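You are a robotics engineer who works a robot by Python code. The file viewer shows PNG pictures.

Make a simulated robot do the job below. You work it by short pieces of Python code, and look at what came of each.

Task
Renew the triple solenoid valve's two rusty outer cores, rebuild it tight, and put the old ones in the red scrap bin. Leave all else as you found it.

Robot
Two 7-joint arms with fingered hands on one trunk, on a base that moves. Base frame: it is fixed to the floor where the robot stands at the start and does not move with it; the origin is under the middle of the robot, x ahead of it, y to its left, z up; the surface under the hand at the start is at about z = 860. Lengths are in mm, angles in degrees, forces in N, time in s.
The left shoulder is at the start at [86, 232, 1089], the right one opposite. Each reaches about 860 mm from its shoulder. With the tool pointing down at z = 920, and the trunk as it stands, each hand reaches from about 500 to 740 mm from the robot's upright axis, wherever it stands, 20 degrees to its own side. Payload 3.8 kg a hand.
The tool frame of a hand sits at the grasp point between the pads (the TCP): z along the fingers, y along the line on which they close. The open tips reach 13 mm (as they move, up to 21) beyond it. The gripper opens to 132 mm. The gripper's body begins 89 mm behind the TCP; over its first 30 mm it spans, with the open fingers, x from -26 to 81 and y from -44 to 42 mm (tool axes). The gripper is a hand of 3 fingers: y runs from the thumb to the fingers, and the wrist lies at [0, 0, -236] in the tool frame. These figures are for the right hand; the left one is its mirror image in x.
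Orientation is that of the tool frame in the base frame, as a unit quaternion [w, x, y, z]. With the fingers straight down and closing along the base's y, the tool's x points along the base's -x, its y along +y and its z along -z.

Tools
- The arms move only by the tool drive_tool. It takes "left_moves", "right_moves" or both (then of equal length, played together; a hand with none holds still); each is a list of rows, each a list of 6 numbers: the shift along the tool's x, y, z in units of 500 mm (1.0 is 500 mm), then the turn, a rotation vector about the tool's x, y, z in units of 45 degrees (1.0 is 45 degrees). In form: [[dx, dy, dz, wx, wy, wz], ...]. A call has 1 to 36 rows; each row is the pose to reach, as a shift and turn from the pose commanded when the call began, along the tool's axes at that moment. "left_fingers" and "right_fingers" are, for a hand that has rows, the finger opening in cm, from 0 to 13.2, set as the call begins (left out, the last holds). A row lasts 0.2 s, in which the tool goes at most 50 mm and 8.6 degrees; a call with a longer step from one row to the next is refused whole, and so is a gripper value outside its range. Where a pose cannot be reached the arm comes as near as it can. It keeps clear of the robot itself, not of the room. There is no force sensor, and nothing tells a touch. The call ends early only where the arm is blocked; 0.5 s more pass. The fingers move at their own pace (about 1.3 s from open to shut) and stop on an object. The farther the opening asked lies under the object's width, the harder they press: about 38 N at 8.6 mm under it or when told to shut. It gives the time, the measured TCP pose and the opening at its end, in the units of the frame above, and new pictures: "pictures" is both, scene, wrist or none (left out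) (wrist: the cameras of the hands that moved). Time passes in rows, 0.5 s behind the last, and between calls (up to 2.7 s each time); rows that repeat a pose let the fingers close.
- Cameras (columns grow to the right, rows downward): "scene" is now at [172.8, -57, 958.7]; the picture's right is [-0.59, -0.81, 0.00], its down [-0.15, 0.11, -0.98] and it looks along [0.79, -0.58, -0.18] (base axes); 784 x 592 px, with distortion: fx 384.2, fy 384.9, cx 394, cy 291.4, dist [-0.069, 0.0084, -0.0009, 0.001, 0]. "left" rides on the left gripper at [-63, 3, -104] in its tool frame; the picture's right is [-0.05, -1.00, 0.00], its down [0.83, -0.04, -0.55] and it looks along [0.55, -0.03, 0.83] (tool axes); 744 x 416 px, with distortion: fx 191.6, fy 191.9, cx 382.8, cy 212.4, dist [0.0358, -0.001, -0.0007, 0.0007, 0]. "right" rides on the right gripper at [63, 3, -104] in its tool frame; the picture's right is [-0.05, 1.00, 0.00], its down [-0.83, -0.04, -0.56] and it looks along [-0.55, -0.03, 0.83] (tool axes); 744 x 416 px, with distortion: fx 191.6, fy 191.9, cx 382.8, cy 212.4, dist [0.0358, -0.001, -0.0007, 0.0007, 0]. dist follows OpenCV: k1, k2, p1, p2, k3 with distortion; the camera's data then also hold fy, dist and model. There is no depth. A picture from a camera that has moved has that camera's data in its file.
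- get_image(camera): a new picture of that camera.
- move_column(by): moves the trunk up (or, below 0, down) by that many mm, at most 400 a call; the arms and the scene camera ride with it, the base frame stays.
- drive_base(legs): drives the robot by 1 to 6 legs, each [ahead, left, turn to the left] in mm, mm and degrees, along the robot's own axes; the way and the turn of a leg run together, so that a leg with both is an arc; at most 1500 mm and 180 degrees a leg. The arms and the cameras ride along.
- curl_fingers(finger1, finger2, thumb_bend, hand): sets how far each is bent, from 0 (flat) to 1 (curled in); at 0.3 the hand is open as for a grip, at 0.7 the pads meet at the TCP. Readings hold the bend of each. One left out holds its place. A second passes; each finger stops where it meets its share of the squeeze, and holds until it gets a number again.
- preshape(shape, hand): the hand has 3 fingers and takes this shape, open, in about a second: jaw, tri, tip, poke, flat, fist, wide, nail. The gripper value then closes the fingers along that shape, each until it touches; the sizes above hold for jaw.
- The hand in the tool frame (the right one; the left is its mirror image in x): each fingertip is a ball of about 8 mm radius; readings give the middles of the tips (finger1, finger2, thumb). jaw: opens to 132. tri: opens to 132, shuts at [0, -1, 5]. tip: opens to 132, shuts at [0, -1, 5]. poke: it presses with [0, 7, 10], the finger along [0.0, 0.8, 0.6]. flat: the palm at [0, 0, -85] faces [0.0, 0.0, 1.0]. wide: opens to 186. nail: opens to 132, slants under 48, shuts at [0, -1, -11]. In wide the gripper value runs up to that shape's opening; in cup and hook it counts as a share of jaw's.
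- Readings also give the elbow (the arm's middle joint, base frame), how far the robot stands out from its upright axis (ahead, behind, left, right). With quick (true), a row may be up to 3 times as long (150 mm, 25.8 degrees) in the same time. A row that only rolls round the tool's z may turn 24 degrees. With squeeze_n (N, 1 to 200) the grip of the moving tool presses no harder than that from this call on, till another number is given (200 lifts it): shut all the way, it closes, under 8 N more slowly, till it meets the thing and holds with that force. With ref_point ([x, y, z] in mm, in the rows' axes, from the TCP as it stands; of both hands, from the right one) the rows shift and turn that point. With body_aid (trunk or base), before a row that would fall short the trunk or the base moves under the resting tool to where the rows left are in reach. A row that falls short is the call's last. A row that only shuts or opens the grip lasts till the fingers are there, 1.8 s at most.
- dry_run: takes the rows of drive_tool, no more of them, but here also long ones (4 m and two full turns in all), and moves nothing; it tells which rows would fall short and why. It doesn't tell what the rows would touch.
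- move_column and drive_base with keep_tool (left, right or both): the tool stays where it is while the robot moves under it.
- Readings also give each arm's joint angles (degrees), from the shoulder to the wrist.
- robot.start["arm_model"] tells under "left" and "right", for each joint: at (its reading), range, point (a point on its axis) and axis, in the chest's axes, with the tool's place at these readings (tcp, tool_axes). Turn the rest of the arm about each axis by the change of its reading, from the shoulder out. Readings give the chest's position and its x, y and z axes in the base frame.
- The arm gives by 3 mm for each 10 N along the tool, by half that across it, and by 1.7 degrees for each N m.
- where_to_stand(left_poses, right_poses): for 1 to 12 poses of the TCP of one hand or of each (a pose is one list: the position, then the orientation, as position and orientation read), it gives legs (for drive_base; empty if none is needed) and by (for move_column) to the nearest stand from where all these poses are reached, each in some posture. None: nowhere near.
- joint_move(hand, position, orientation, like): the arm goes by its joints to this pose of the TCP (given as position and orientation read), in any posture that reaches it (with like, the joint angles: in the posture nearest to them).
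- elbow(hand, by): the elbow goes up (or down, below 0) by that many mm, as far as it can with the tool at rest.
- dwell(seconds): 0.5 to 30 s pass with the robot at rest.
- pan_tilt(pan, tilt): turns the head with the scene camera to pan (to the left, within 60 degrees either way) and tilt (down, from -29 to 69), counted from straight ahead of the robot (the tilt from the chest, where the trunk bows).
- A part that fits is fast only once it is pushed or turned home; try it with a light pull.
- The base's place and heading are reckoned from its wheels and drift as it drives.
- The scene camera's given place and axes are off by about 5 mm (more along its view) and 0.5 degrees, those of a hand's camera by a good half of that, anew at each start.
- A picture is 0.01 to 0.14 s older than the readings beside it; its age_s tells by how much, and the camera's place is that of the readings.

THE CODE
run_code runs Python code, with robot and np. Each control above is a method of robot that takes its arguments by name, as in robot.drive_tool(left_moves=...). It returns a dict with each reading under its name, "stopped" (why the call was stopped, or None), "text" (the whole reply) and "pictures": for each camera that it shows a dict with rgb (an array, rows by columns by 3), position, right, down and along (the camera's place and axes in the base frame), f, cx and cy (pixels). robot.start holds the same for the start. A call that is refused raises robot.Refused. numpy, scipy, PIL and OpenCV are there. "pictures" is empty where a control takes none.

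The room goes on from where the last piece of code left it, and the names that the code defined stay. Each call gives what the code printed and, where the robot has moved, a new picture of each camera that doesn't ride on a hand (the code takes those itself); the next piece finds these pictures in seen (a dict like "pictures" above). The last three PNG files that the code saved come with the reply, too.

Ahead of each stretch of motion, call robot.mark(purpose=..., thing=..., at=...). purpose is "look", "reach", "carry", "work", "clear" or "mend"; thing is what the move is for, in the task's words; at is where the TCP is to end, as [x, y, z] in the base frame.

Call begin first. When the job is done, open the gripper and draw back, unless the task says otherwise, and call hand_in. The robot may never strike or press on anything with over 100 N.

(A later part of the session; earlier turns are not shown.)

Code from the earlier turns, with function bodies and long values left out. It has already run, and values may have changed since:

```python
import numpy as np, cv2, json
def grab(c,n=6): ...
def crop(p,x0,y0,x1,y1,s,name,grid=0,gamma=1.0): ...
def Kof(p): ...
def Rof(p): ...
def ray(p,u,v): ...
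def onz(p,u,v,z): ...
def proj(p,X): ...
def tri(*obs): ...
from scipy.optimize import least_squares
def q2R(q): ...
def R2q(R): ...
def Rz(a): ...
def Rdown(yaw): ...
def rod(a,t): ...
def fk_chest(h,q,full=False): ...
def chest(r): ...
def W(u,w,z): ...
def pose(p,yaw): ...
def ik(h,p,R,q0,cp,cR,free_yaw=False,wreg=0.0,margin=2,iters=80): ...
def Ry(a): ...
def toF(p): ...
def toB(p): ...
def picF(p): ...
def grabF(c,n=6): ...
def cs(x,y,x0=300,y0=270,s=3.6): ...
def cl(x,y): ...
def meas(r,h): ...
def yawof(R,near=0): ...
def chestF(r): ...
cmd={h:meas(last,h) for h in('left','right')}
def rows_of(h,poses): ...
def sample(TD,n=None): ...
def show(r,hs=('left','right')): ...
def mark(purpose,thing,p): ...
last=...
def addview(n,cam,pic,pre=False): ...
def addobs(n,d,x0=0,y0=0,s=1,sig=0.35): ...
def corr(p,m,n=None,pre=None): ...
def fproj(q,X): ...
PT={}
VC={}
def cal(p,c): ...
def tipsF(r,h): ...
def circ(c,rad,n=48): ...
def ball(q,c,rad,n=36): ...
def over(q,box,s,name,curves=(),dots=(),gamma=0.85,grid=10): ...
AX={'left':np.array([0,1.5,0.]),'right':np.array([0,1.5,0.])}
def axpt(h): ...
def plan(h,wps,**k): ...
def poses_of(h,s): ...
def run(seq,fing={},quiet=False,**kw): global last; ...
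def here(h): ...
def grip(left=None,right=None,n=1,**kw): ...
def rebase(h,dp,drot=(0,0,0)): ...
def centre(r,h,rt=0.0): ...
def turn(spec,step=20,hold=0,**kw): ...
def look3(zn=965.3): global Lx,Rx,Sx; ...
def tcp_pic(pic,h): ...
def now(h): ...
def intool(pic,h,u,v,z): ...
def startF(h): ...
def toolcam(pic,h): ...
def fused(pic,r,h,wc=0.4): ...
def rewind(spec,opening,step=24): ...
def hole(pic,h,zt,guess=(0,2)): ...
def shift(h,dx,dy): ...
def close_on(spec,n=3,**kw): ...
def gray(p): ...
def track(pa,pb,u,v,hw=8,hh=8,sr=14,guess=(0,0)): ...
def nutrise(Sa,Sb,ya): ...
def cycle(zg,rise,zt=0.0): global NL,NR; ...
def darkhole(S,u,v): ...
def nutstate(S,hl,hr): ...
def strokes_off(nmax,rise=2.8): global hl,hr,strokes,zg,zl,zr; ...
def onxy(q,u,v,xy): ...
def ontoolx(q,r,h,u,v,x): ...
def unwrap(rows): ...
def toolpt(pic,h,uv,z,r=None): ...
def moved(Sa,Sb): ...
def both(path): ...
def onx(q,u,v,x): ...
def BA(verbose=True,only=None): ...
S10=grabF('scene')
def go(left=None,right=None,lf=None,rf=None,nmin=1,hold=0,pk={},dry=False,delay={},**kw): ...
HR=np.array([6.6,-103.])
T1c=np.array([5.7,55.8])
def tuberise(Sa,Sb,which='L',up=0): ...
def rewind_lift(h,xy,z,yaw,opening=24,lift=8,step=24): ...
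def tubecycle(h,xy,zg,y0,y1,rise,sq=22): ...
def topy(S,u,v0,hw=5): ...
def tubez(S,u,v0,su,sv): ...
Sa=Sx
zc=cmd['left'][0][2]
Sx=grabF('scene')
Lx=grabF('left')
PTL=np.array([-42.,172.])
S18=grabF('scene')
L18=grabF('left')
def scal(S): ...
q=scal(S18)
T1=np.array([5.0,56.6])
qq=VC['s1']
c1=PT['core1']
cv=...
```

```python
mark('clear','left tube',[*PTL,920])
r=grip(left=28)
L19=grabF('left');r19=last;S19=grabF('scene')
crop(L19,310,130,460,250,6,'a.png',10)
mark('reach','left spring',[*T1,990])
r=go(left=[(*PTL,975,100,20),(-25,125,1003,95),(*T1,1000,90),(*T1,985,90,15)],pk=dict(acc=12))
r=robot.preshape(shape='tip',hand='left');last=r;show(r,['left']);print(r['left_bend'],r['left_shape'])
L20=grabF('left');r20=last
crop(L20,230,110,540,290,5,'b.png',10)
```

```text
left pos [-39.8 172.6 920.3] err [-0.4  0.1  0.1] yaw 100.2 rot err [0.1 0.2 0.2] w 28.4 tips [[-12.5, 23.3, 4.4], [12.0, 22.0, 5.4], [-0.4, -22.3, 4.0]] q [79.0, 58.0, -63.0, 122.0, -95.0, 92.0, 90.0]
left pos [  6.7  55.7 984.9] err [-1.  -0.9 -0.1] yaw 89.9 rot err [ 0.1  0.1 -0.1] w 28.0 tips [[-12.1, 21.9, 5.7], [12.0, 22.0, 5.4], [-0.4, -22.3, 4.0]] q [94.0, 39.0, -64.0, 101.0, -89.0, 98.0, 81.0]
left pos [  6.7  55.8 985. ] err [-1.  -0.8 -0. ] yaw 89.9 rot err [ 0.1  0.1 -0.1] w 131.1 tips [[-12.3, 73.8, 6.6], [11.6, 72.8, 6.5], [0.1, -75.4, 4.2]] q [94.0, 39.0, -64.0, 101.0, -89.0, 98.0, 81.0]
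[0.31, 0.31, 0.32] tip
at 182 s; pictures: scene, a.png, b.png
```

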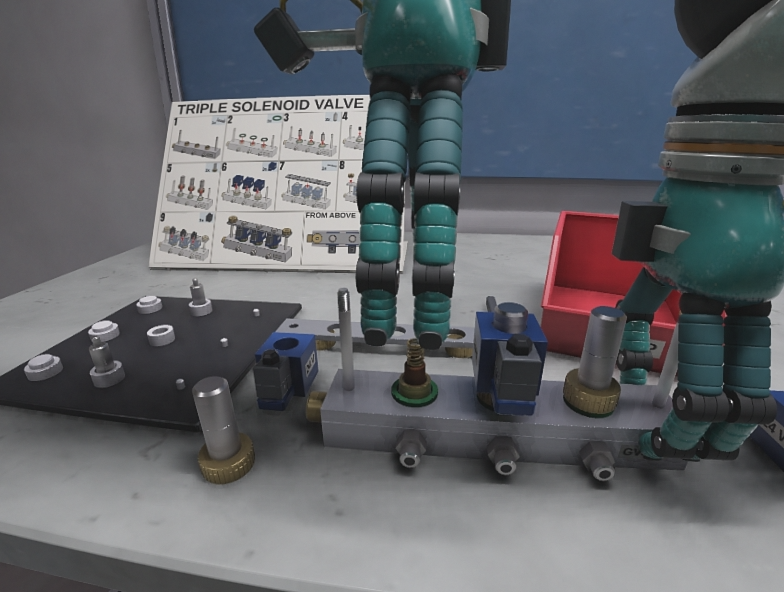

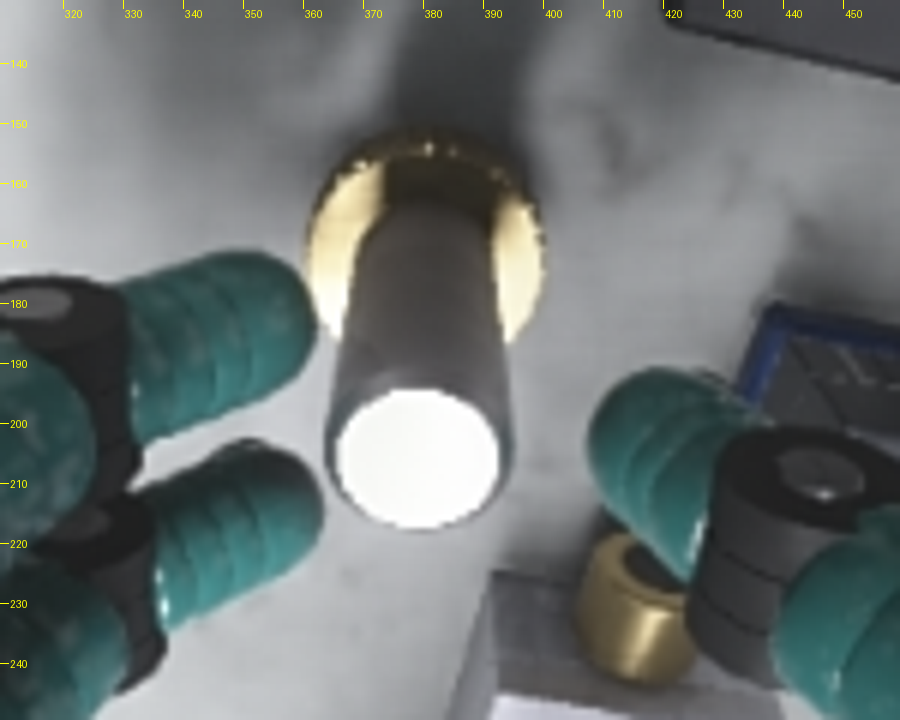

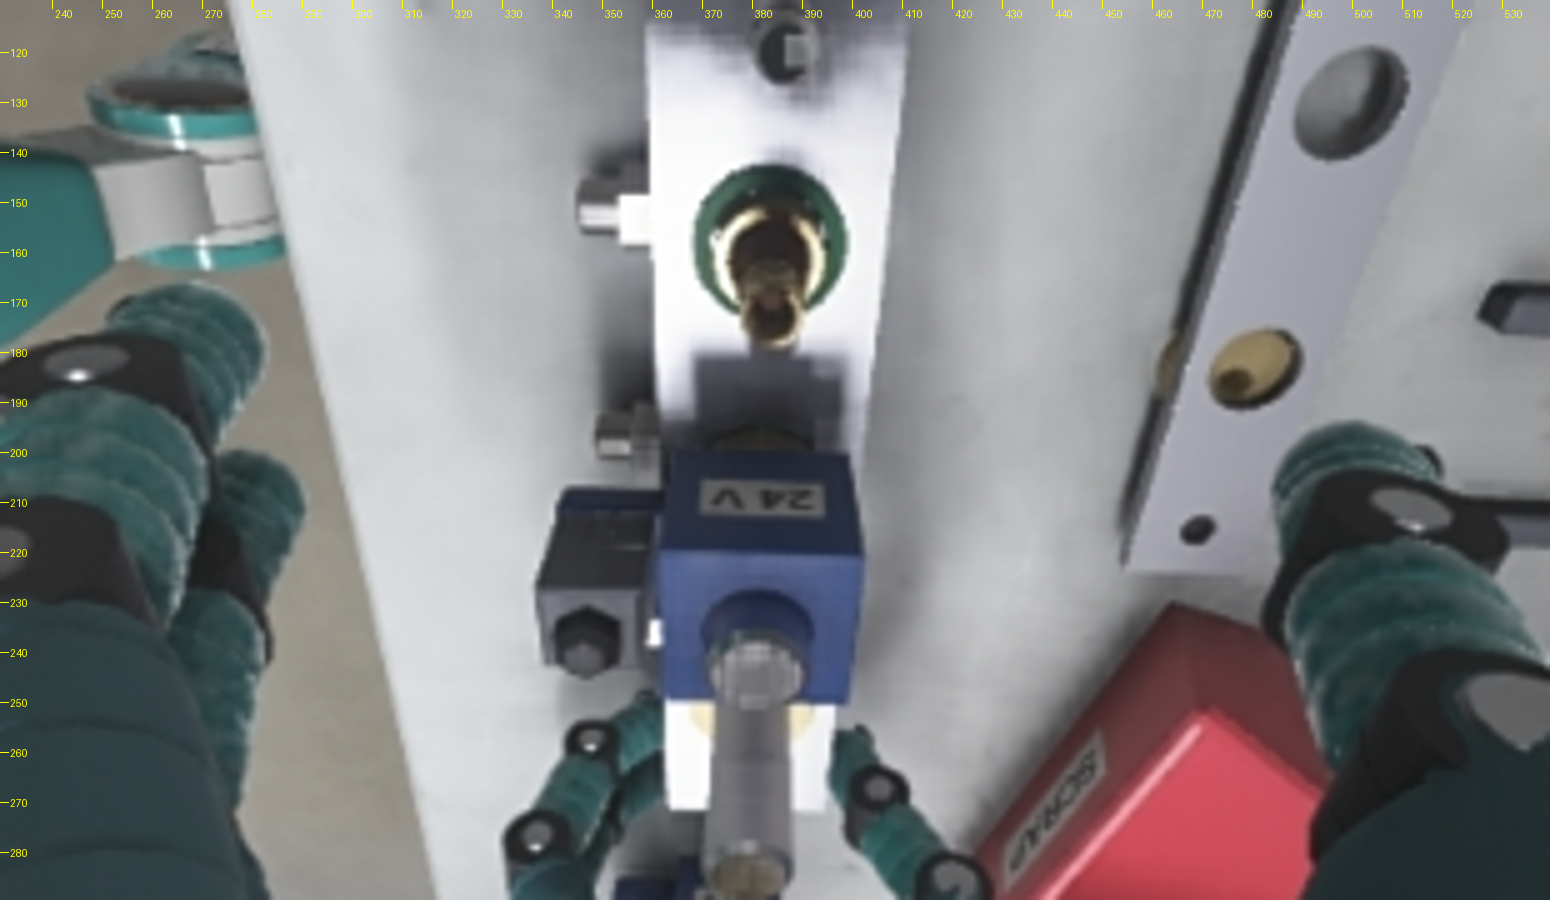

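```python
print(toolpt(L20,'left',cs(771,320,230,110,5),932,r20))
AX['left']=np.array([0,4.0,0]);SL=np.array([5.9,56.4])
mark('reach','left spring',[*SL,933])
r=go(left=[(*SL,950,90,8),(*SL,933,90,6)],lf=16)
L21=grabF('left');S21=grabF('scene');r21=last
q=scal(S21)
over(q,(365,310,465,415),9,'b.png',[ball(q,t,7.5) for t in tipsF(last,'left')],gamma=0.7);crop(L21,330,150,440,240,9,'a.png',10)
```

```text
(array([  5.7,  55.1, 932. ]), array([ 1.1,  0.5, 52.8]))
left pos [  7.3  57.6 932. ] err [-2.6  1.2 -1. ] yaw 89.9 rot err [ 0.1  0.1 -0.1] w 18.4 tips [[-11.7, 15.5, 6.1], [12.5, 16.3, 4.7], [0.1, -20.3, 4.3]] q [90.0, 38.0, -67.0, 101.0, -95.0, 94.0, 81.0]
b.png origin 365 310 scale 9
at 184 s; pictures: scene, b.png, a.png
```

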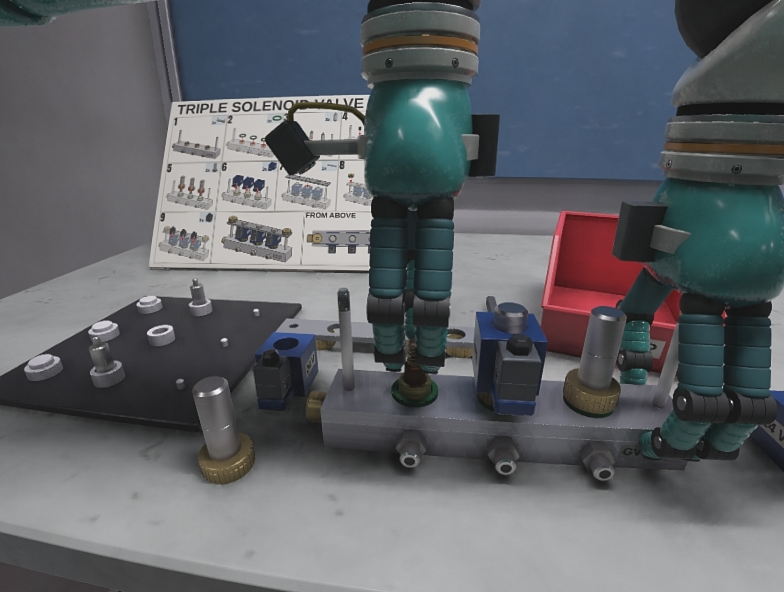

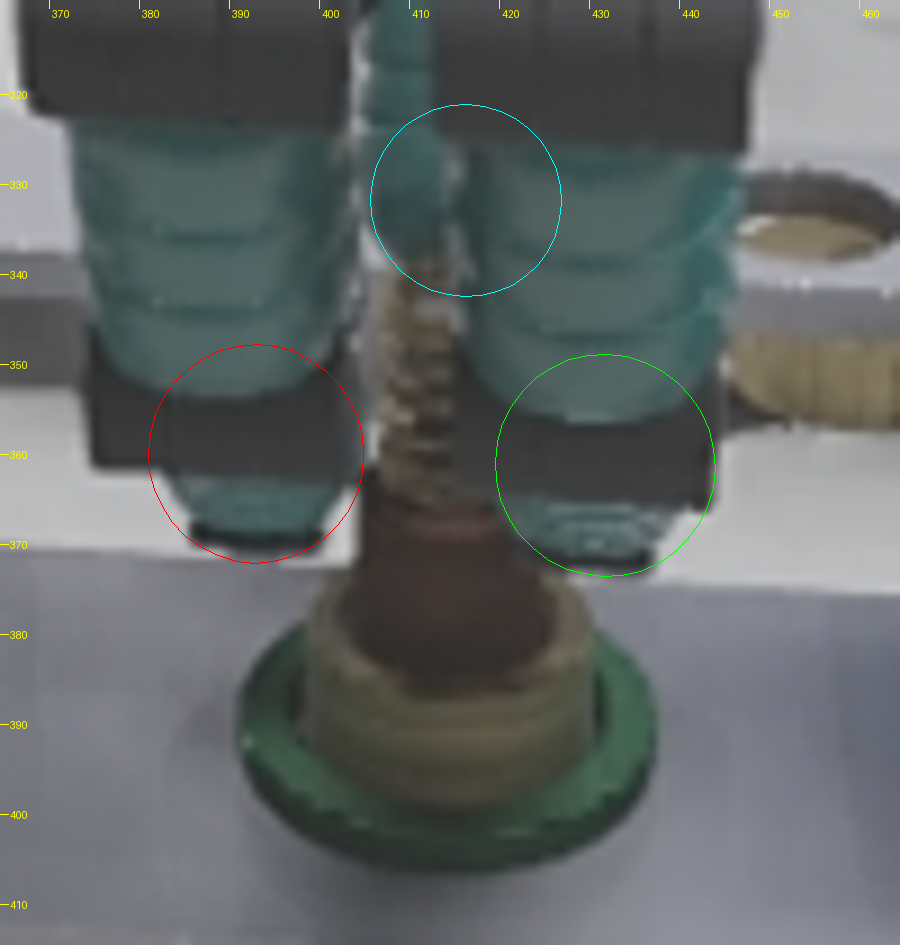

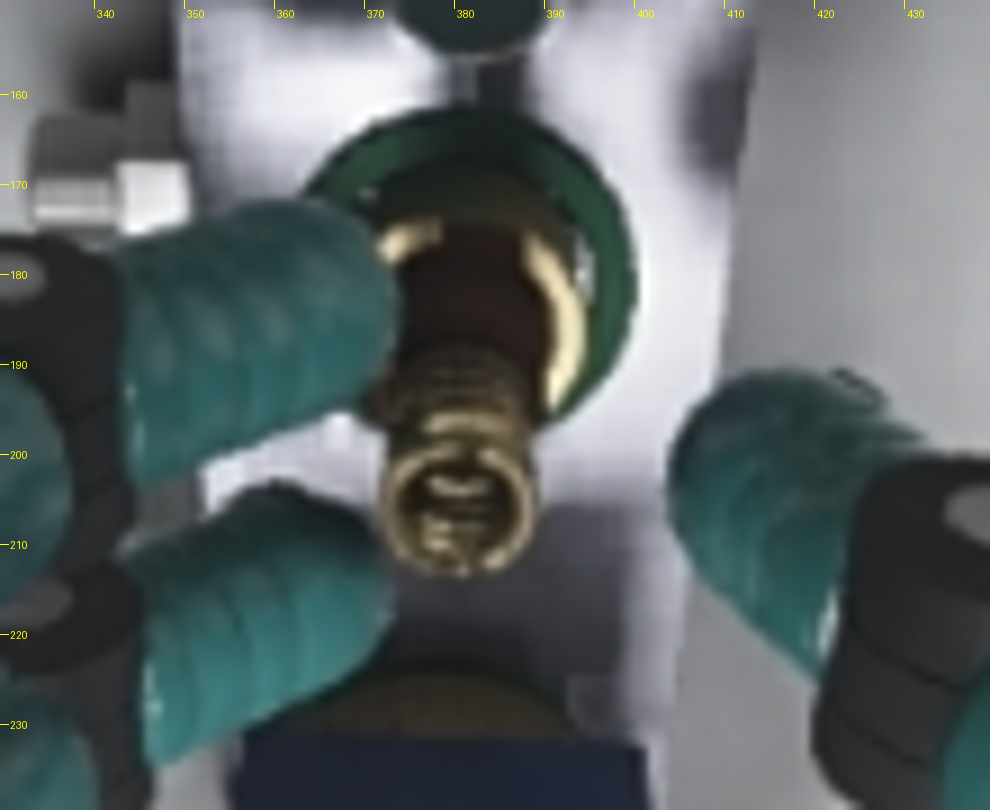

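```python
X,t=toolpt(L21,'left',cs(461,510,330,150,9),931.7,r21);print(X,t)
SL=SL+shift('left',1.5,-0.8);print(SL)
r=close_on({'left':(SL,933.0)},n=5,squeeze_n=4);print(centre(r,'left',0.5),r['left_bend'])
L22=grabF('left');S22=grabF('scene');r22=last
q=scal(S22)
over(q,(365,310,465,415),9,'b.png',[ball(q,t,7.5) for t in tipsF(last,'left')],gamma=0.7);crop(L22,330,150,440,240,9,'a.png',10)
```

```text
[  4.6  56.3 931.7] [ 1.3  2.6 -0.3]
[ 6.7 54.9]
left pos [  9.5  56.4 932.1] err [-1.2  1.5 -0.9] yaw 89.9 rot err [ 0.1  0.1 -0.1] w 0.0 tips [[-12.0, 4.9, 4.8], [12.2, 4.6, 5.3], [-0.2, -10.1, 4.1]] q [90.0, 38.0, -67.0, 100.0, -95.0, 94.0, 80.0]
(array([0.1, 2.7, 4.7]), array([  6.8,  56.3, 927.4]), np.float64(12.3)) [0.71, 0.71, 0.69]
b.png origin 365 310 scale 9
at 186 s; pictures: scene, b.png, a.png
```

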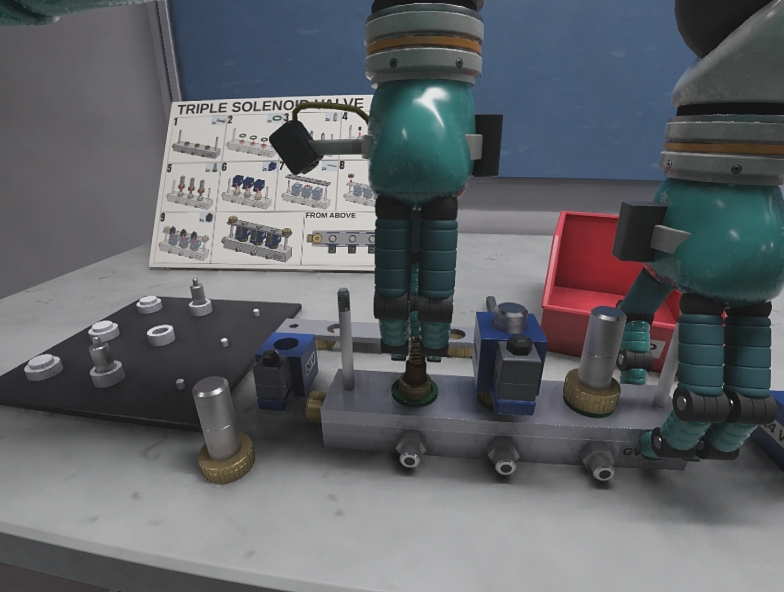

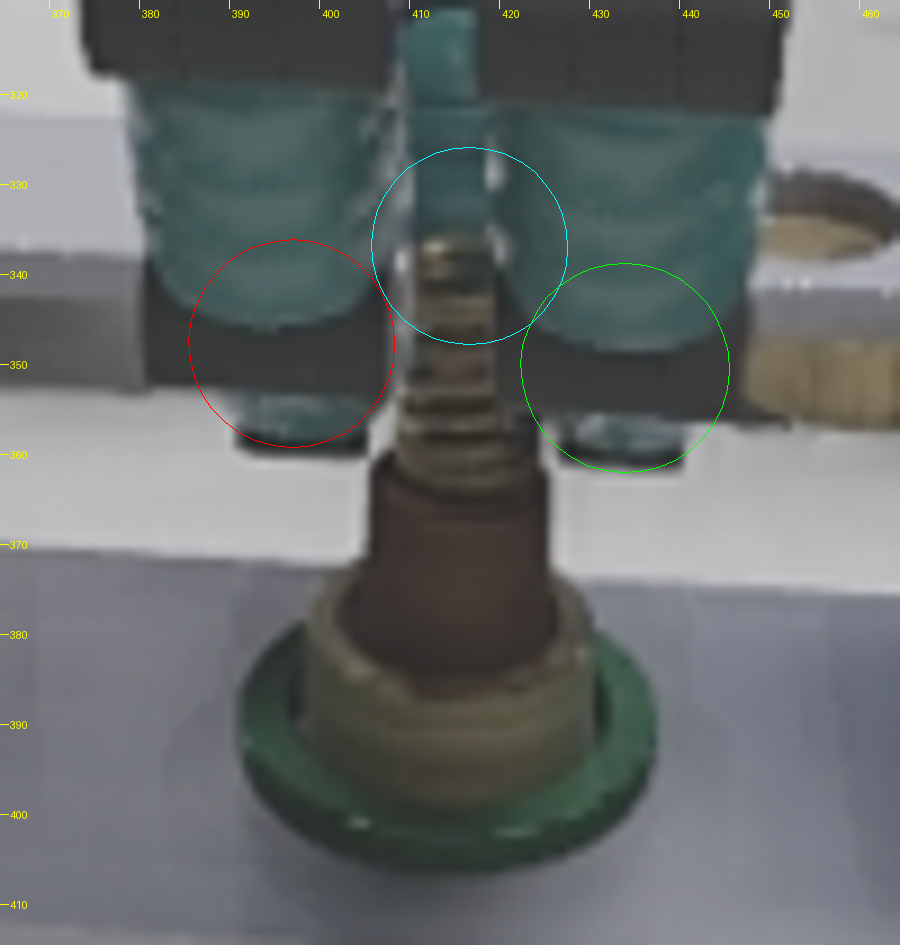

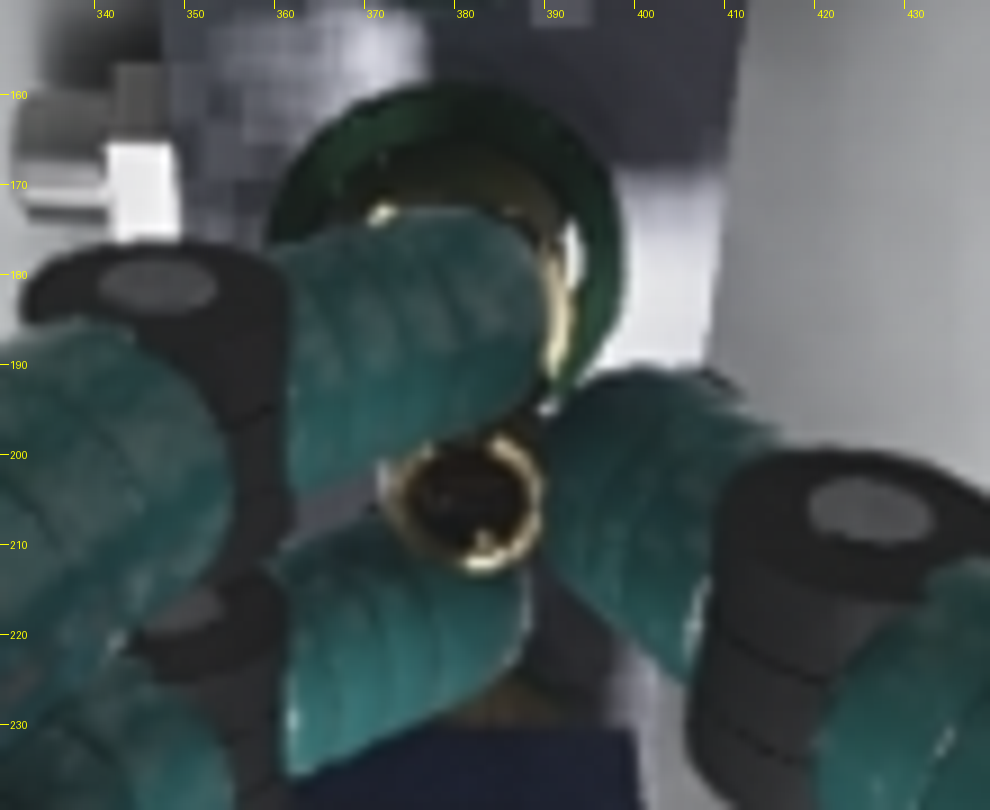

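```python
mark('carry','left spring',[*SL,939])
SL2=SL+np.array([-1.0,0.3])
r=go(left=[(*SL2,939.5,90,3)])
Lx=grabF('left');Sx=grabF('scene')
q=scal(Sx)
over(q,(365,310,465,415),9,'b.png',gamma=0.7);crop(Lx,330,150,440,240,9,'a.png',10)
```

```text
left pos [  8.5  55.5 939.6] err [-1.2  0.3  0.1] yaw 89.9 rot err [ 0.1  0.1 -0.1] w 0.0 tips [[-12.0, 4.9, 4.8], [12.2, 4.6, 5.3], [-0.2, -10.1, 4.1]] q [90.0, 38.0, -67.0, 100.0, -94.0, 94.0, 81.0]
b.png origin 365 310 scale 9
at 187 s; pictures: scene, b.png, a.png
```

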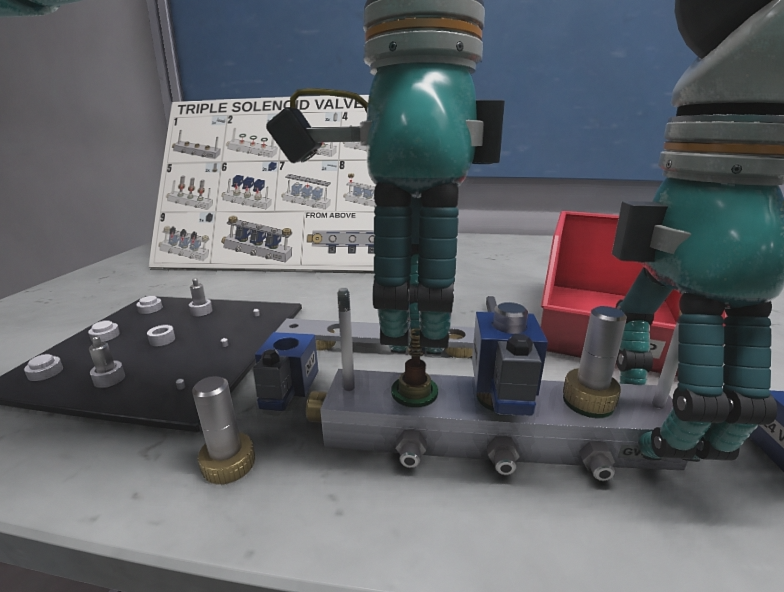

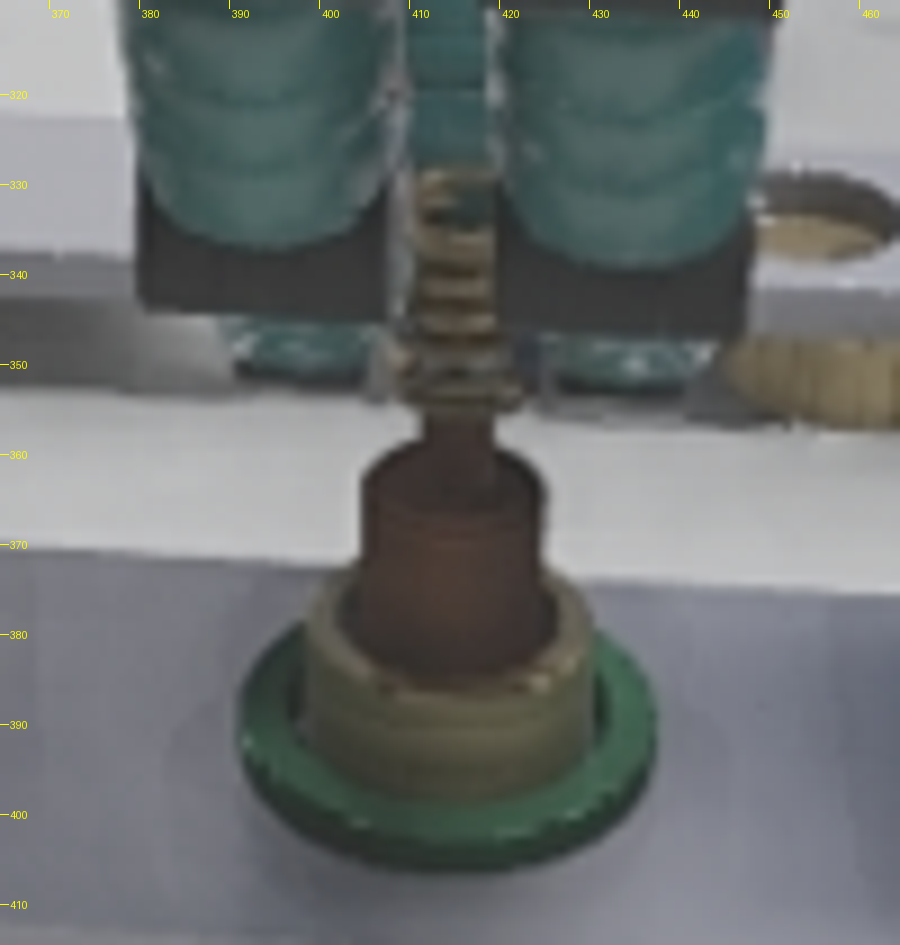

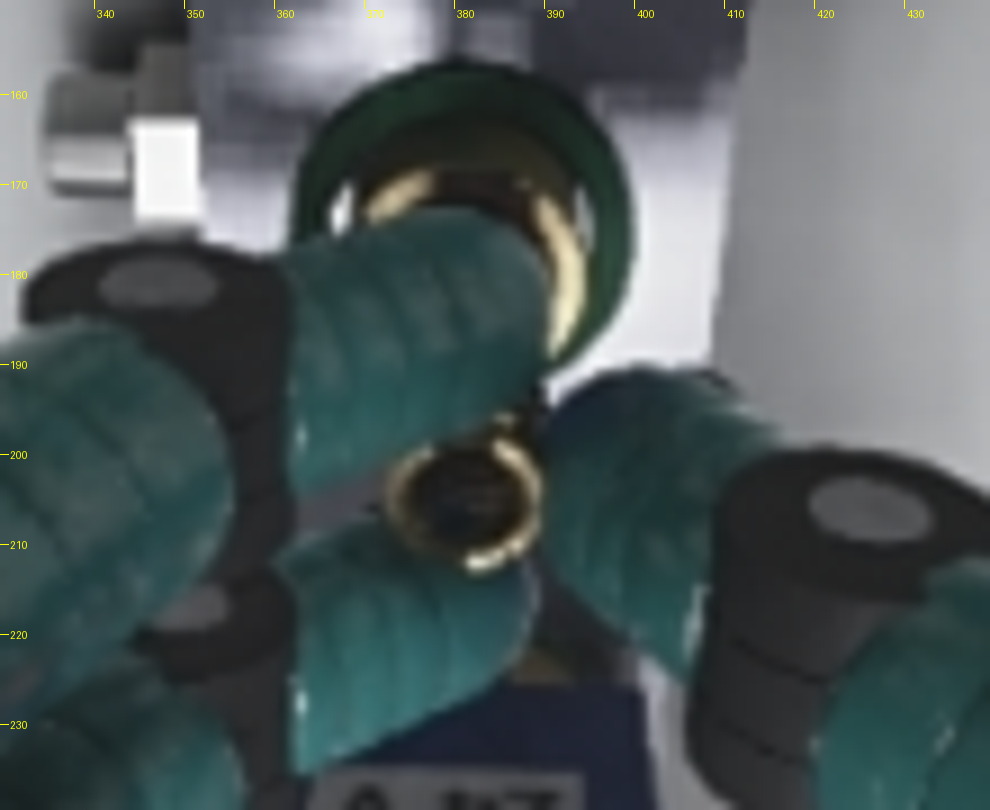

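```python
qt=toolcam(Lx,'left');SPt=onz(qt,*cs(466,500,330,150,9),0.2);print('spring top in tool',SPt)
L23,S23,r23=Lx,Sx,last
AX['left']=np.array([0,2.7,0]);AX['right']=np.array([0,3.5,0])
a=here('left');PG=PT['peg1'][:2]+[0.5,-0.5]
r=grip(right=64,quiet=True)
mark('carry','left spring',[*PG,925])
r=go(left=[(a[0],a[1],952,90,4),(a[0],a[1],1003,90,16),(*PG,998,132,30),(*PG,928,132,22)],
     right=[(*HR,1006,90,25),(*T1,1003,90,30),(*T1,975,90,15)],delay={'right':6},pk=dict(acc=8))
L24=grabF('left');R24=grabF('right');S24=grabF('scene');r24=last
crop(L24,330,130,440,230,9,'a.png',10);crop(R24,330,130,440,230,9,'b.png',10)
```

```text
spring top in tool [0.7 2.3 0.2]
left pos [ 19.6 250.6 928.2] err [-0.2  0.7  0.2] yaw 132.2 rot err [0.2 0.3 0.2] w 0.0 tips [[-12.0, 4.9, 4.8], [12.2, 4.6, 5.3], [-0.2, -10.1, 4.1]] q [77.0, 67.0, -61.0, 110.0, -92.0, 91.0, 102.0]
right pos [  7.4  57.3 975.1] err [-1.1  0.7  0.1] yaw 89.9 rot err [-0.3  0.  -0.1] w 63.6 tips [[11.5, 39.3, 5.7], [-11.7, 39.7, 4.1], [-0.1, -41.6, 4.1]] q [108.0, 32.0, -82.0, 92.0, -80.0, 84.0, 81.0]
at 192 s; pictures: scene, a.png, b.png
```

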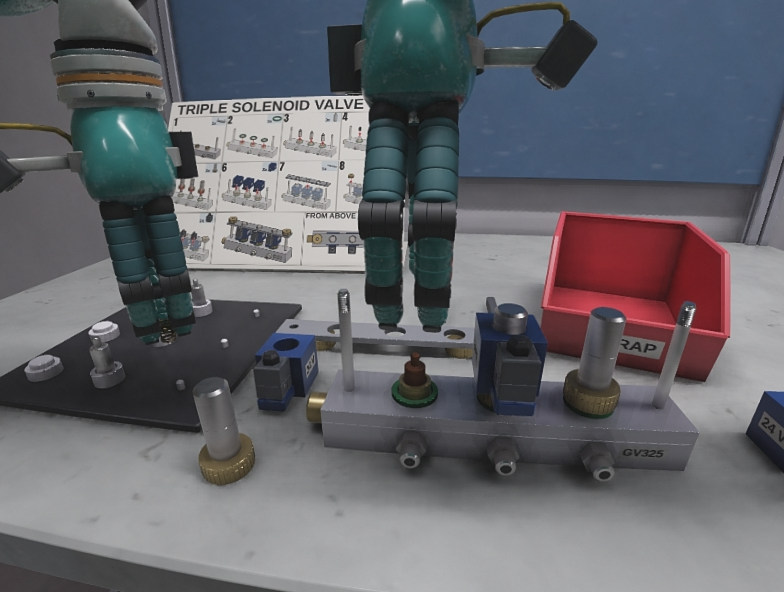

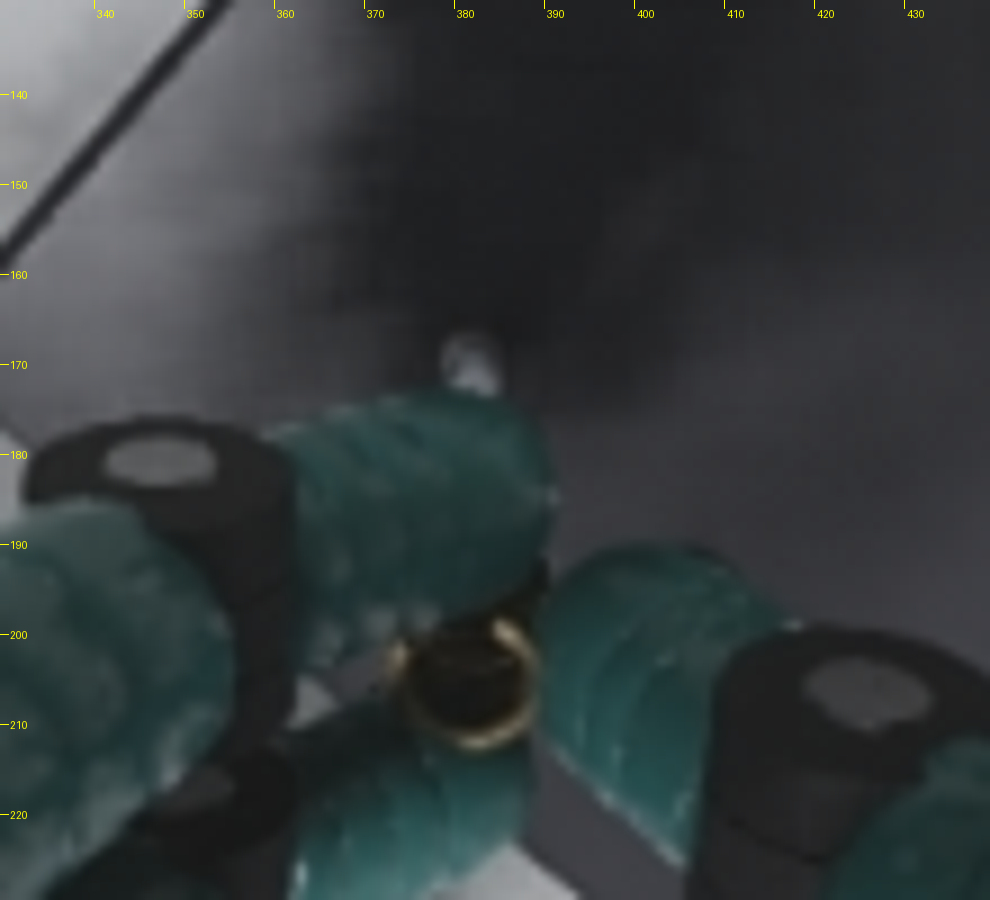

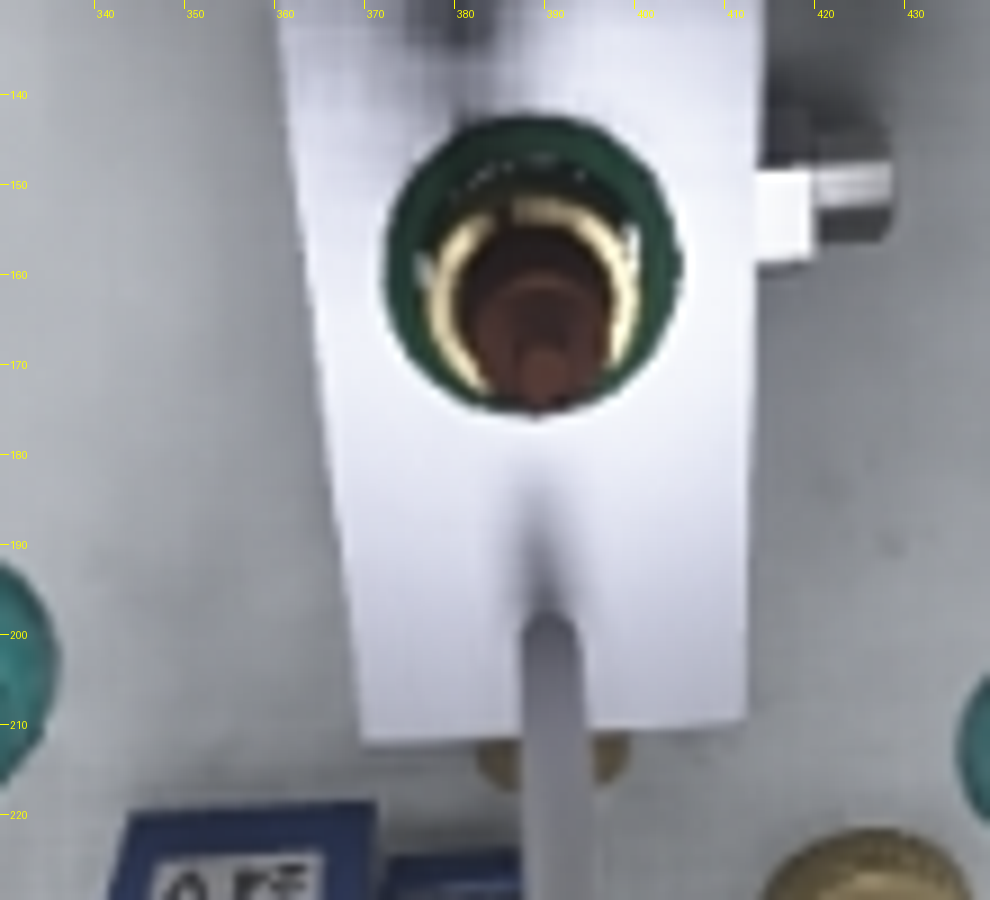

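```python
qt=toolcam(L24,'left')
over(qt,(365,158,400,182),25,'a.png',[circ([0.7,2.3,52.4],3.1),circ([0.7,2.3,58.5],3.1)],gamma=0.6,grid=5)
q=scal(S24);p,R=fused(L24,r24,'left')['tcp']
sp=p+R@SPt
over(q,(135,310,205,400),11,'b.png',[circ(sp,5.6),circ(sp-[0,0,16],5.6),circ(PT['peg1'],3.1)],gamma=0.6)
print(sp,PT['peg1'],q['n'])
print(toolpt(R24,'right',cs(532,296,330,130,9),903.5,r24),toolpt(R24,'right',cs(545,376,330,130,9),925,r24),toolpt(R24,'right',cs(533,265,330,130,9),895,r24))
```

```text
a.png origin 365 158 scale 25
b.png origin 135 310 scale 11
[ 17.8 248.6 927.7] [ 17.3 248.7 875.8] 6
(array([  3.2,  57. , 903.5]), array([-0.2,  4.1, 72. ])) (array([  2.5,  57.1, 925. ]), array([-0.3,  4.8, 50.5])) (array([  2.8,  56.5, 895. ]), array([ 0.2,  4.4, 80.5]))
at 192 s; pictures: a.png, b.png
```

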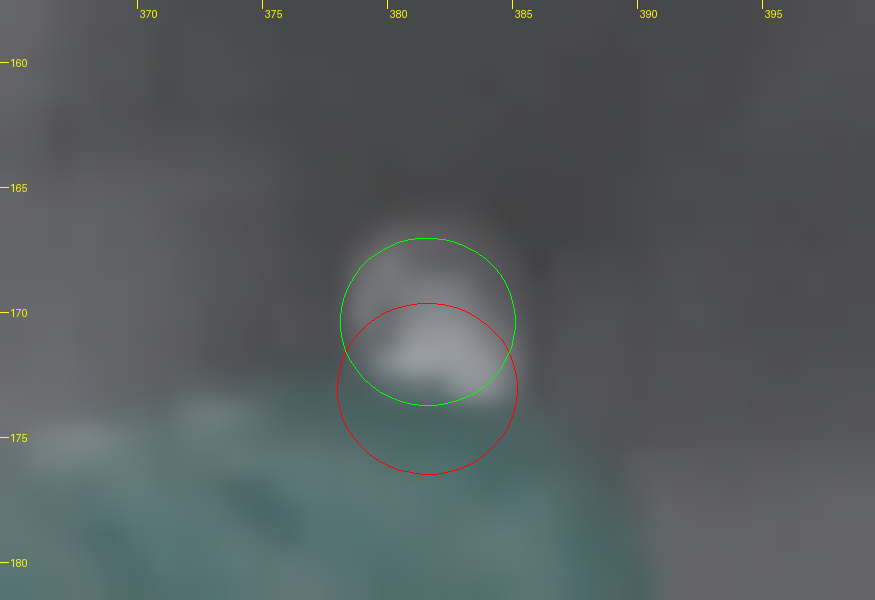

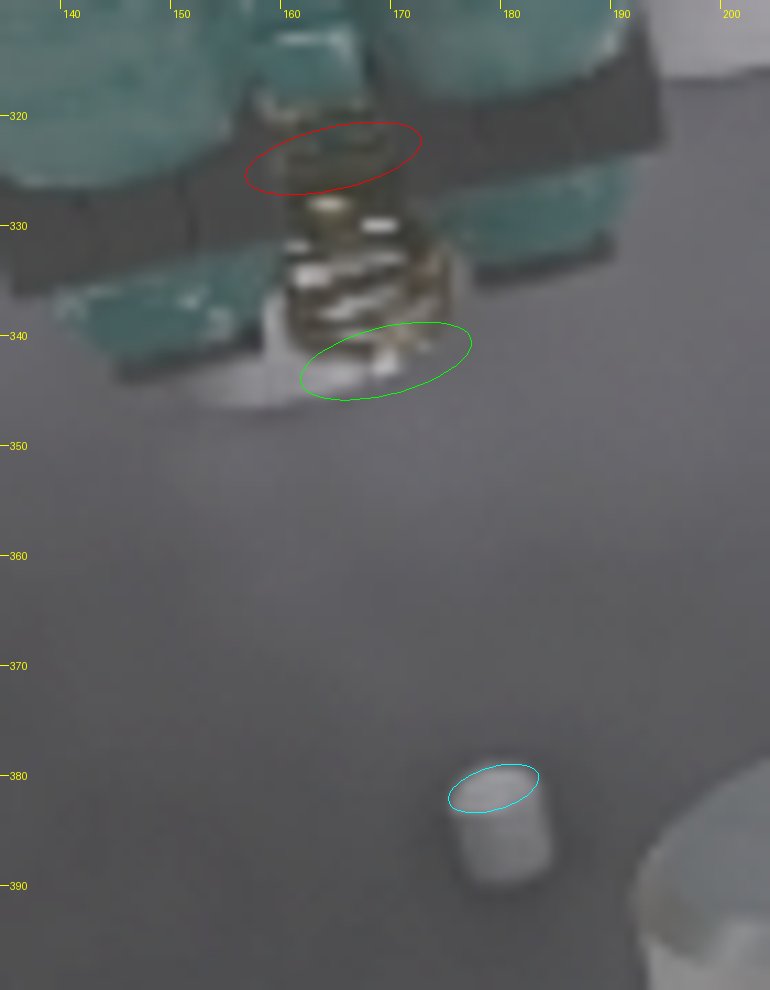

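```python
PG=PG+shift('left',0.4,0);KL=np.array([5.4,56.6])
r=go(left=[(*PG,894.5,132,10)],right=[(*KL,940,90,9),(*KL,917.3,90,7)],rf=18)
L25=grabF('left');R25=grabF('right');S25=grabF('scene');r25=last
q=scal(S25);p,R=fused(L25,r25,'left')['tcp'];sp=p+R@SPt
over(q,(150,345,205,400),14,'b.png',[circ(PT['peg1']+[0,0,3],5.6),circ(PT['peg1']+[0,0,5],5.6)],gamma=0.6,grid=5)
over(q,(375,330,455,415),9,'c.png',gamma=0.6);crop(R25,330,150,440,240,8,'a.png',10)
```

```text
left pos [ 18.6 250.7 894.1] err [-1.5  1.  -0.4] yaw 132.2 rot err [0.2 0.3 0.2] w 0.0 tips [[-12.0, 4.9, 4.8], [12.2, 4.6, 5.3], [-0.2, -10.1, 4.1]] q [74.0, 65.0, -62.0, 110.0, -96.0, 88.0, 102.0]
right pos [  8.3  58.6 918.1] err [-0.6  2.   0.8] yaw 90.0 rot err [-0.3  0.  -0. ] w 17.2 tips [[12.0, 16.9, 5.1], [-11.6, 17.4, 4.8], [-0.8, -18.2, 4.0]] q [104.0, 30.0, -85.0, 92.0, -85.0, 79.0, 82.0]
b.png origin 150 345 scale 14
c.png origin 375 330 scale 9
at 194 s; pictures: scene, b.png, c.png, a.png
```

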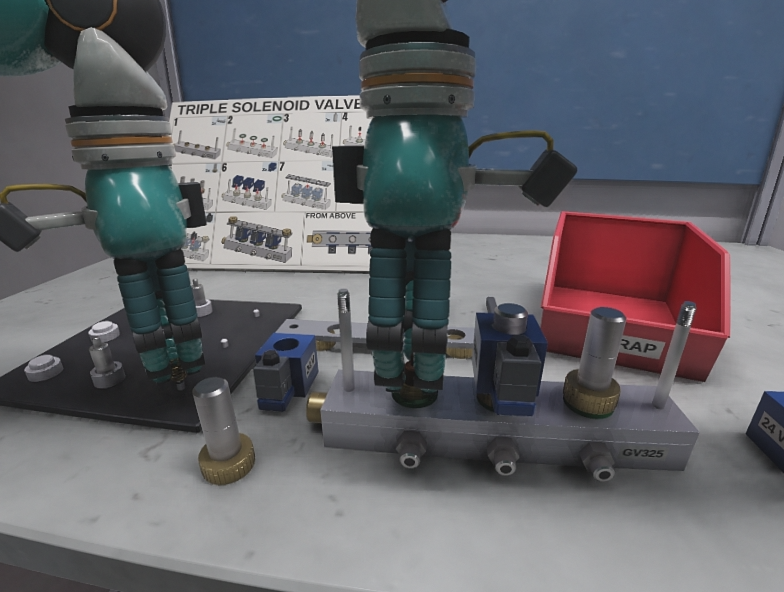

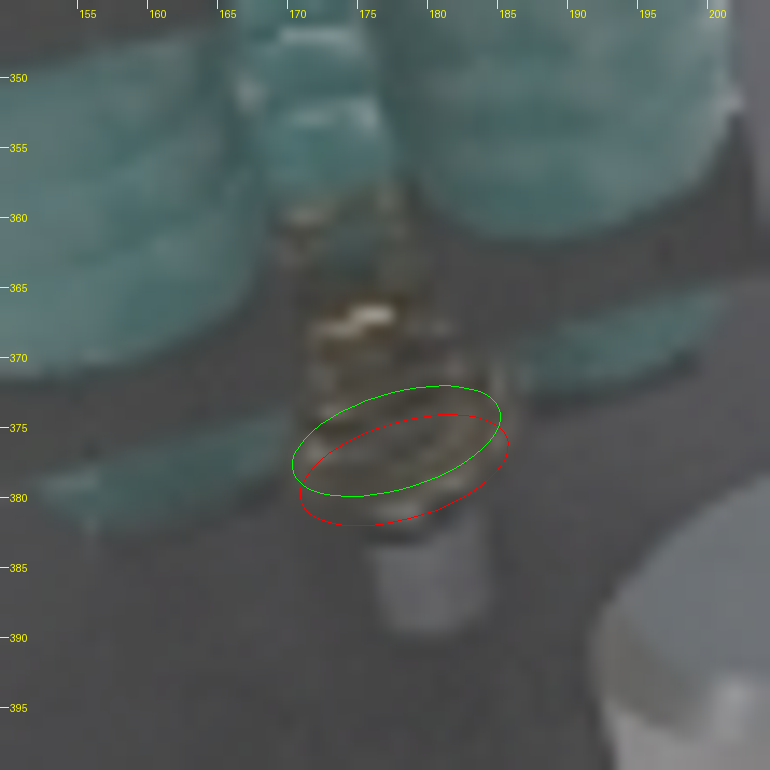

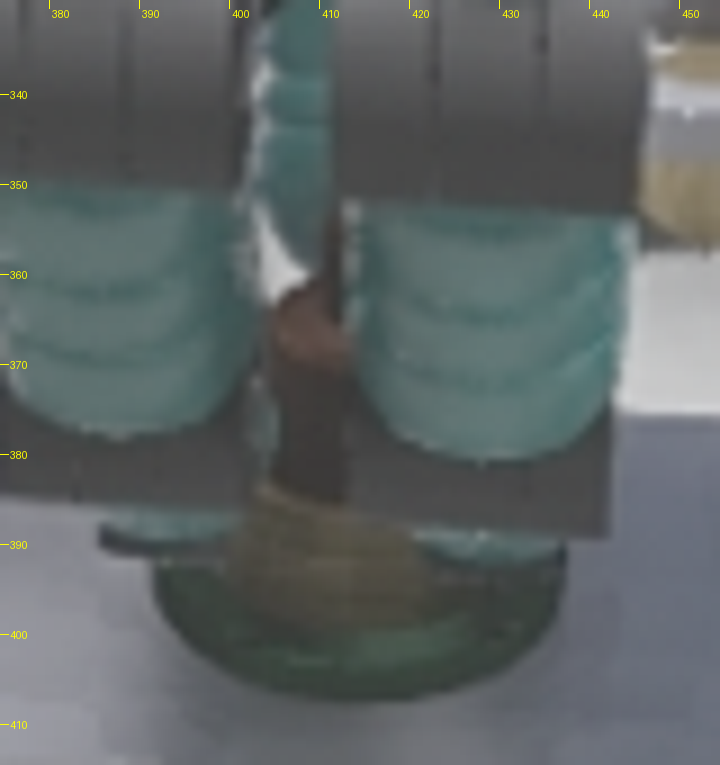

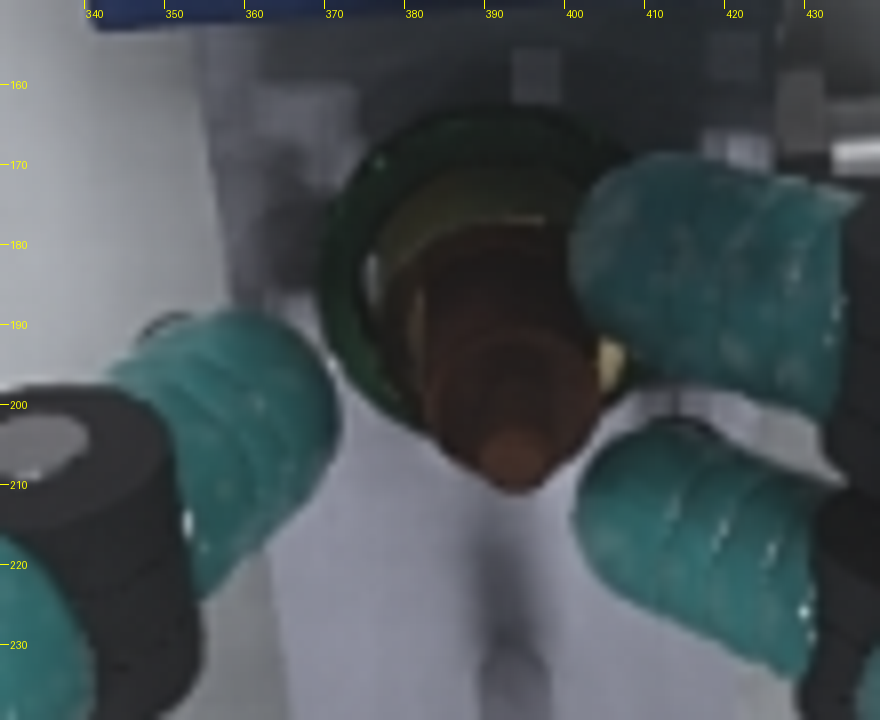

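```python
print(toolpt(R25,'right',cs(515,461,330,150,8),925,r25),toolpt(R25,'right',cs(513,402,330,150,8),916,r25))
KL=KL+shift('right',1.2,1.0)
a=here('left');b=here('right')
seq={'left':np.array([np.r_[PG,z,132] for z in (892.5,890.2,888.2,886.8,886.2,886.2)]),'right':np.array([np.r_[KL,917.3,90]]*6)}
mark('reach','old left core',[*KL,917.3])
r=run(seq,{'right':0},squeeze_n=4);print(centre(r,'right',0.5))
L26=grabF('left');R26=grabF('right');S26=grabF('scene');r26=last
q=scal(S26)
over(q,(150,345,205,400),14,'b.png',[circ(PT['peg1']+[0,0,-6],5.6)],gamma=0.6,grid=5)
crop(L26,330,150,440,240,8,'c.png',10,0.6);crop(R26,330,150,440,240,8,'a.png',10,0.7)
```

```text
(array([  2.5,  57.6, 925. ]), array([ 0.5,  5.4, -6.9])) (array([  2.2,  57.8, 916. ]), array([0.3, 5.7, 2.1]))
left pos [ 18.4 250.  886.7] err [-1.7  0.3  0.5] yaw 132.2 rot err [0.2 0.3 0.2] w 0.0 tips [[-12.0, 4.9, 4.8], [12.2, 4.6, 5.3], [-0.2, -10.1, 4.1]] q [74.0, 65.0, -63.0, 110.0, -97.0, 87.0, 102.0]
right pos [  6.2  57.1 916.9] err [-1.7  1.7 -0.4] yaw 90.0 rot err [-0.3  0.  -0. ] w 4.7 tips [[11.8, 10.7, 5.9], [-12.0, 11.7, 6.4], [0.5, -11.2, 4.6]] q [104.0, 30.0, -85.0, 92.0, -85.0, 79.0, 82.0]
(array([-0.4,  3.5,  5.6]), array([  2.8,  57.5, 911.3]), np.float64(14.2))
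b.png origin 150 345 scale 14
at 196 s; pictures: scene, b.png, c.png, a.png
```

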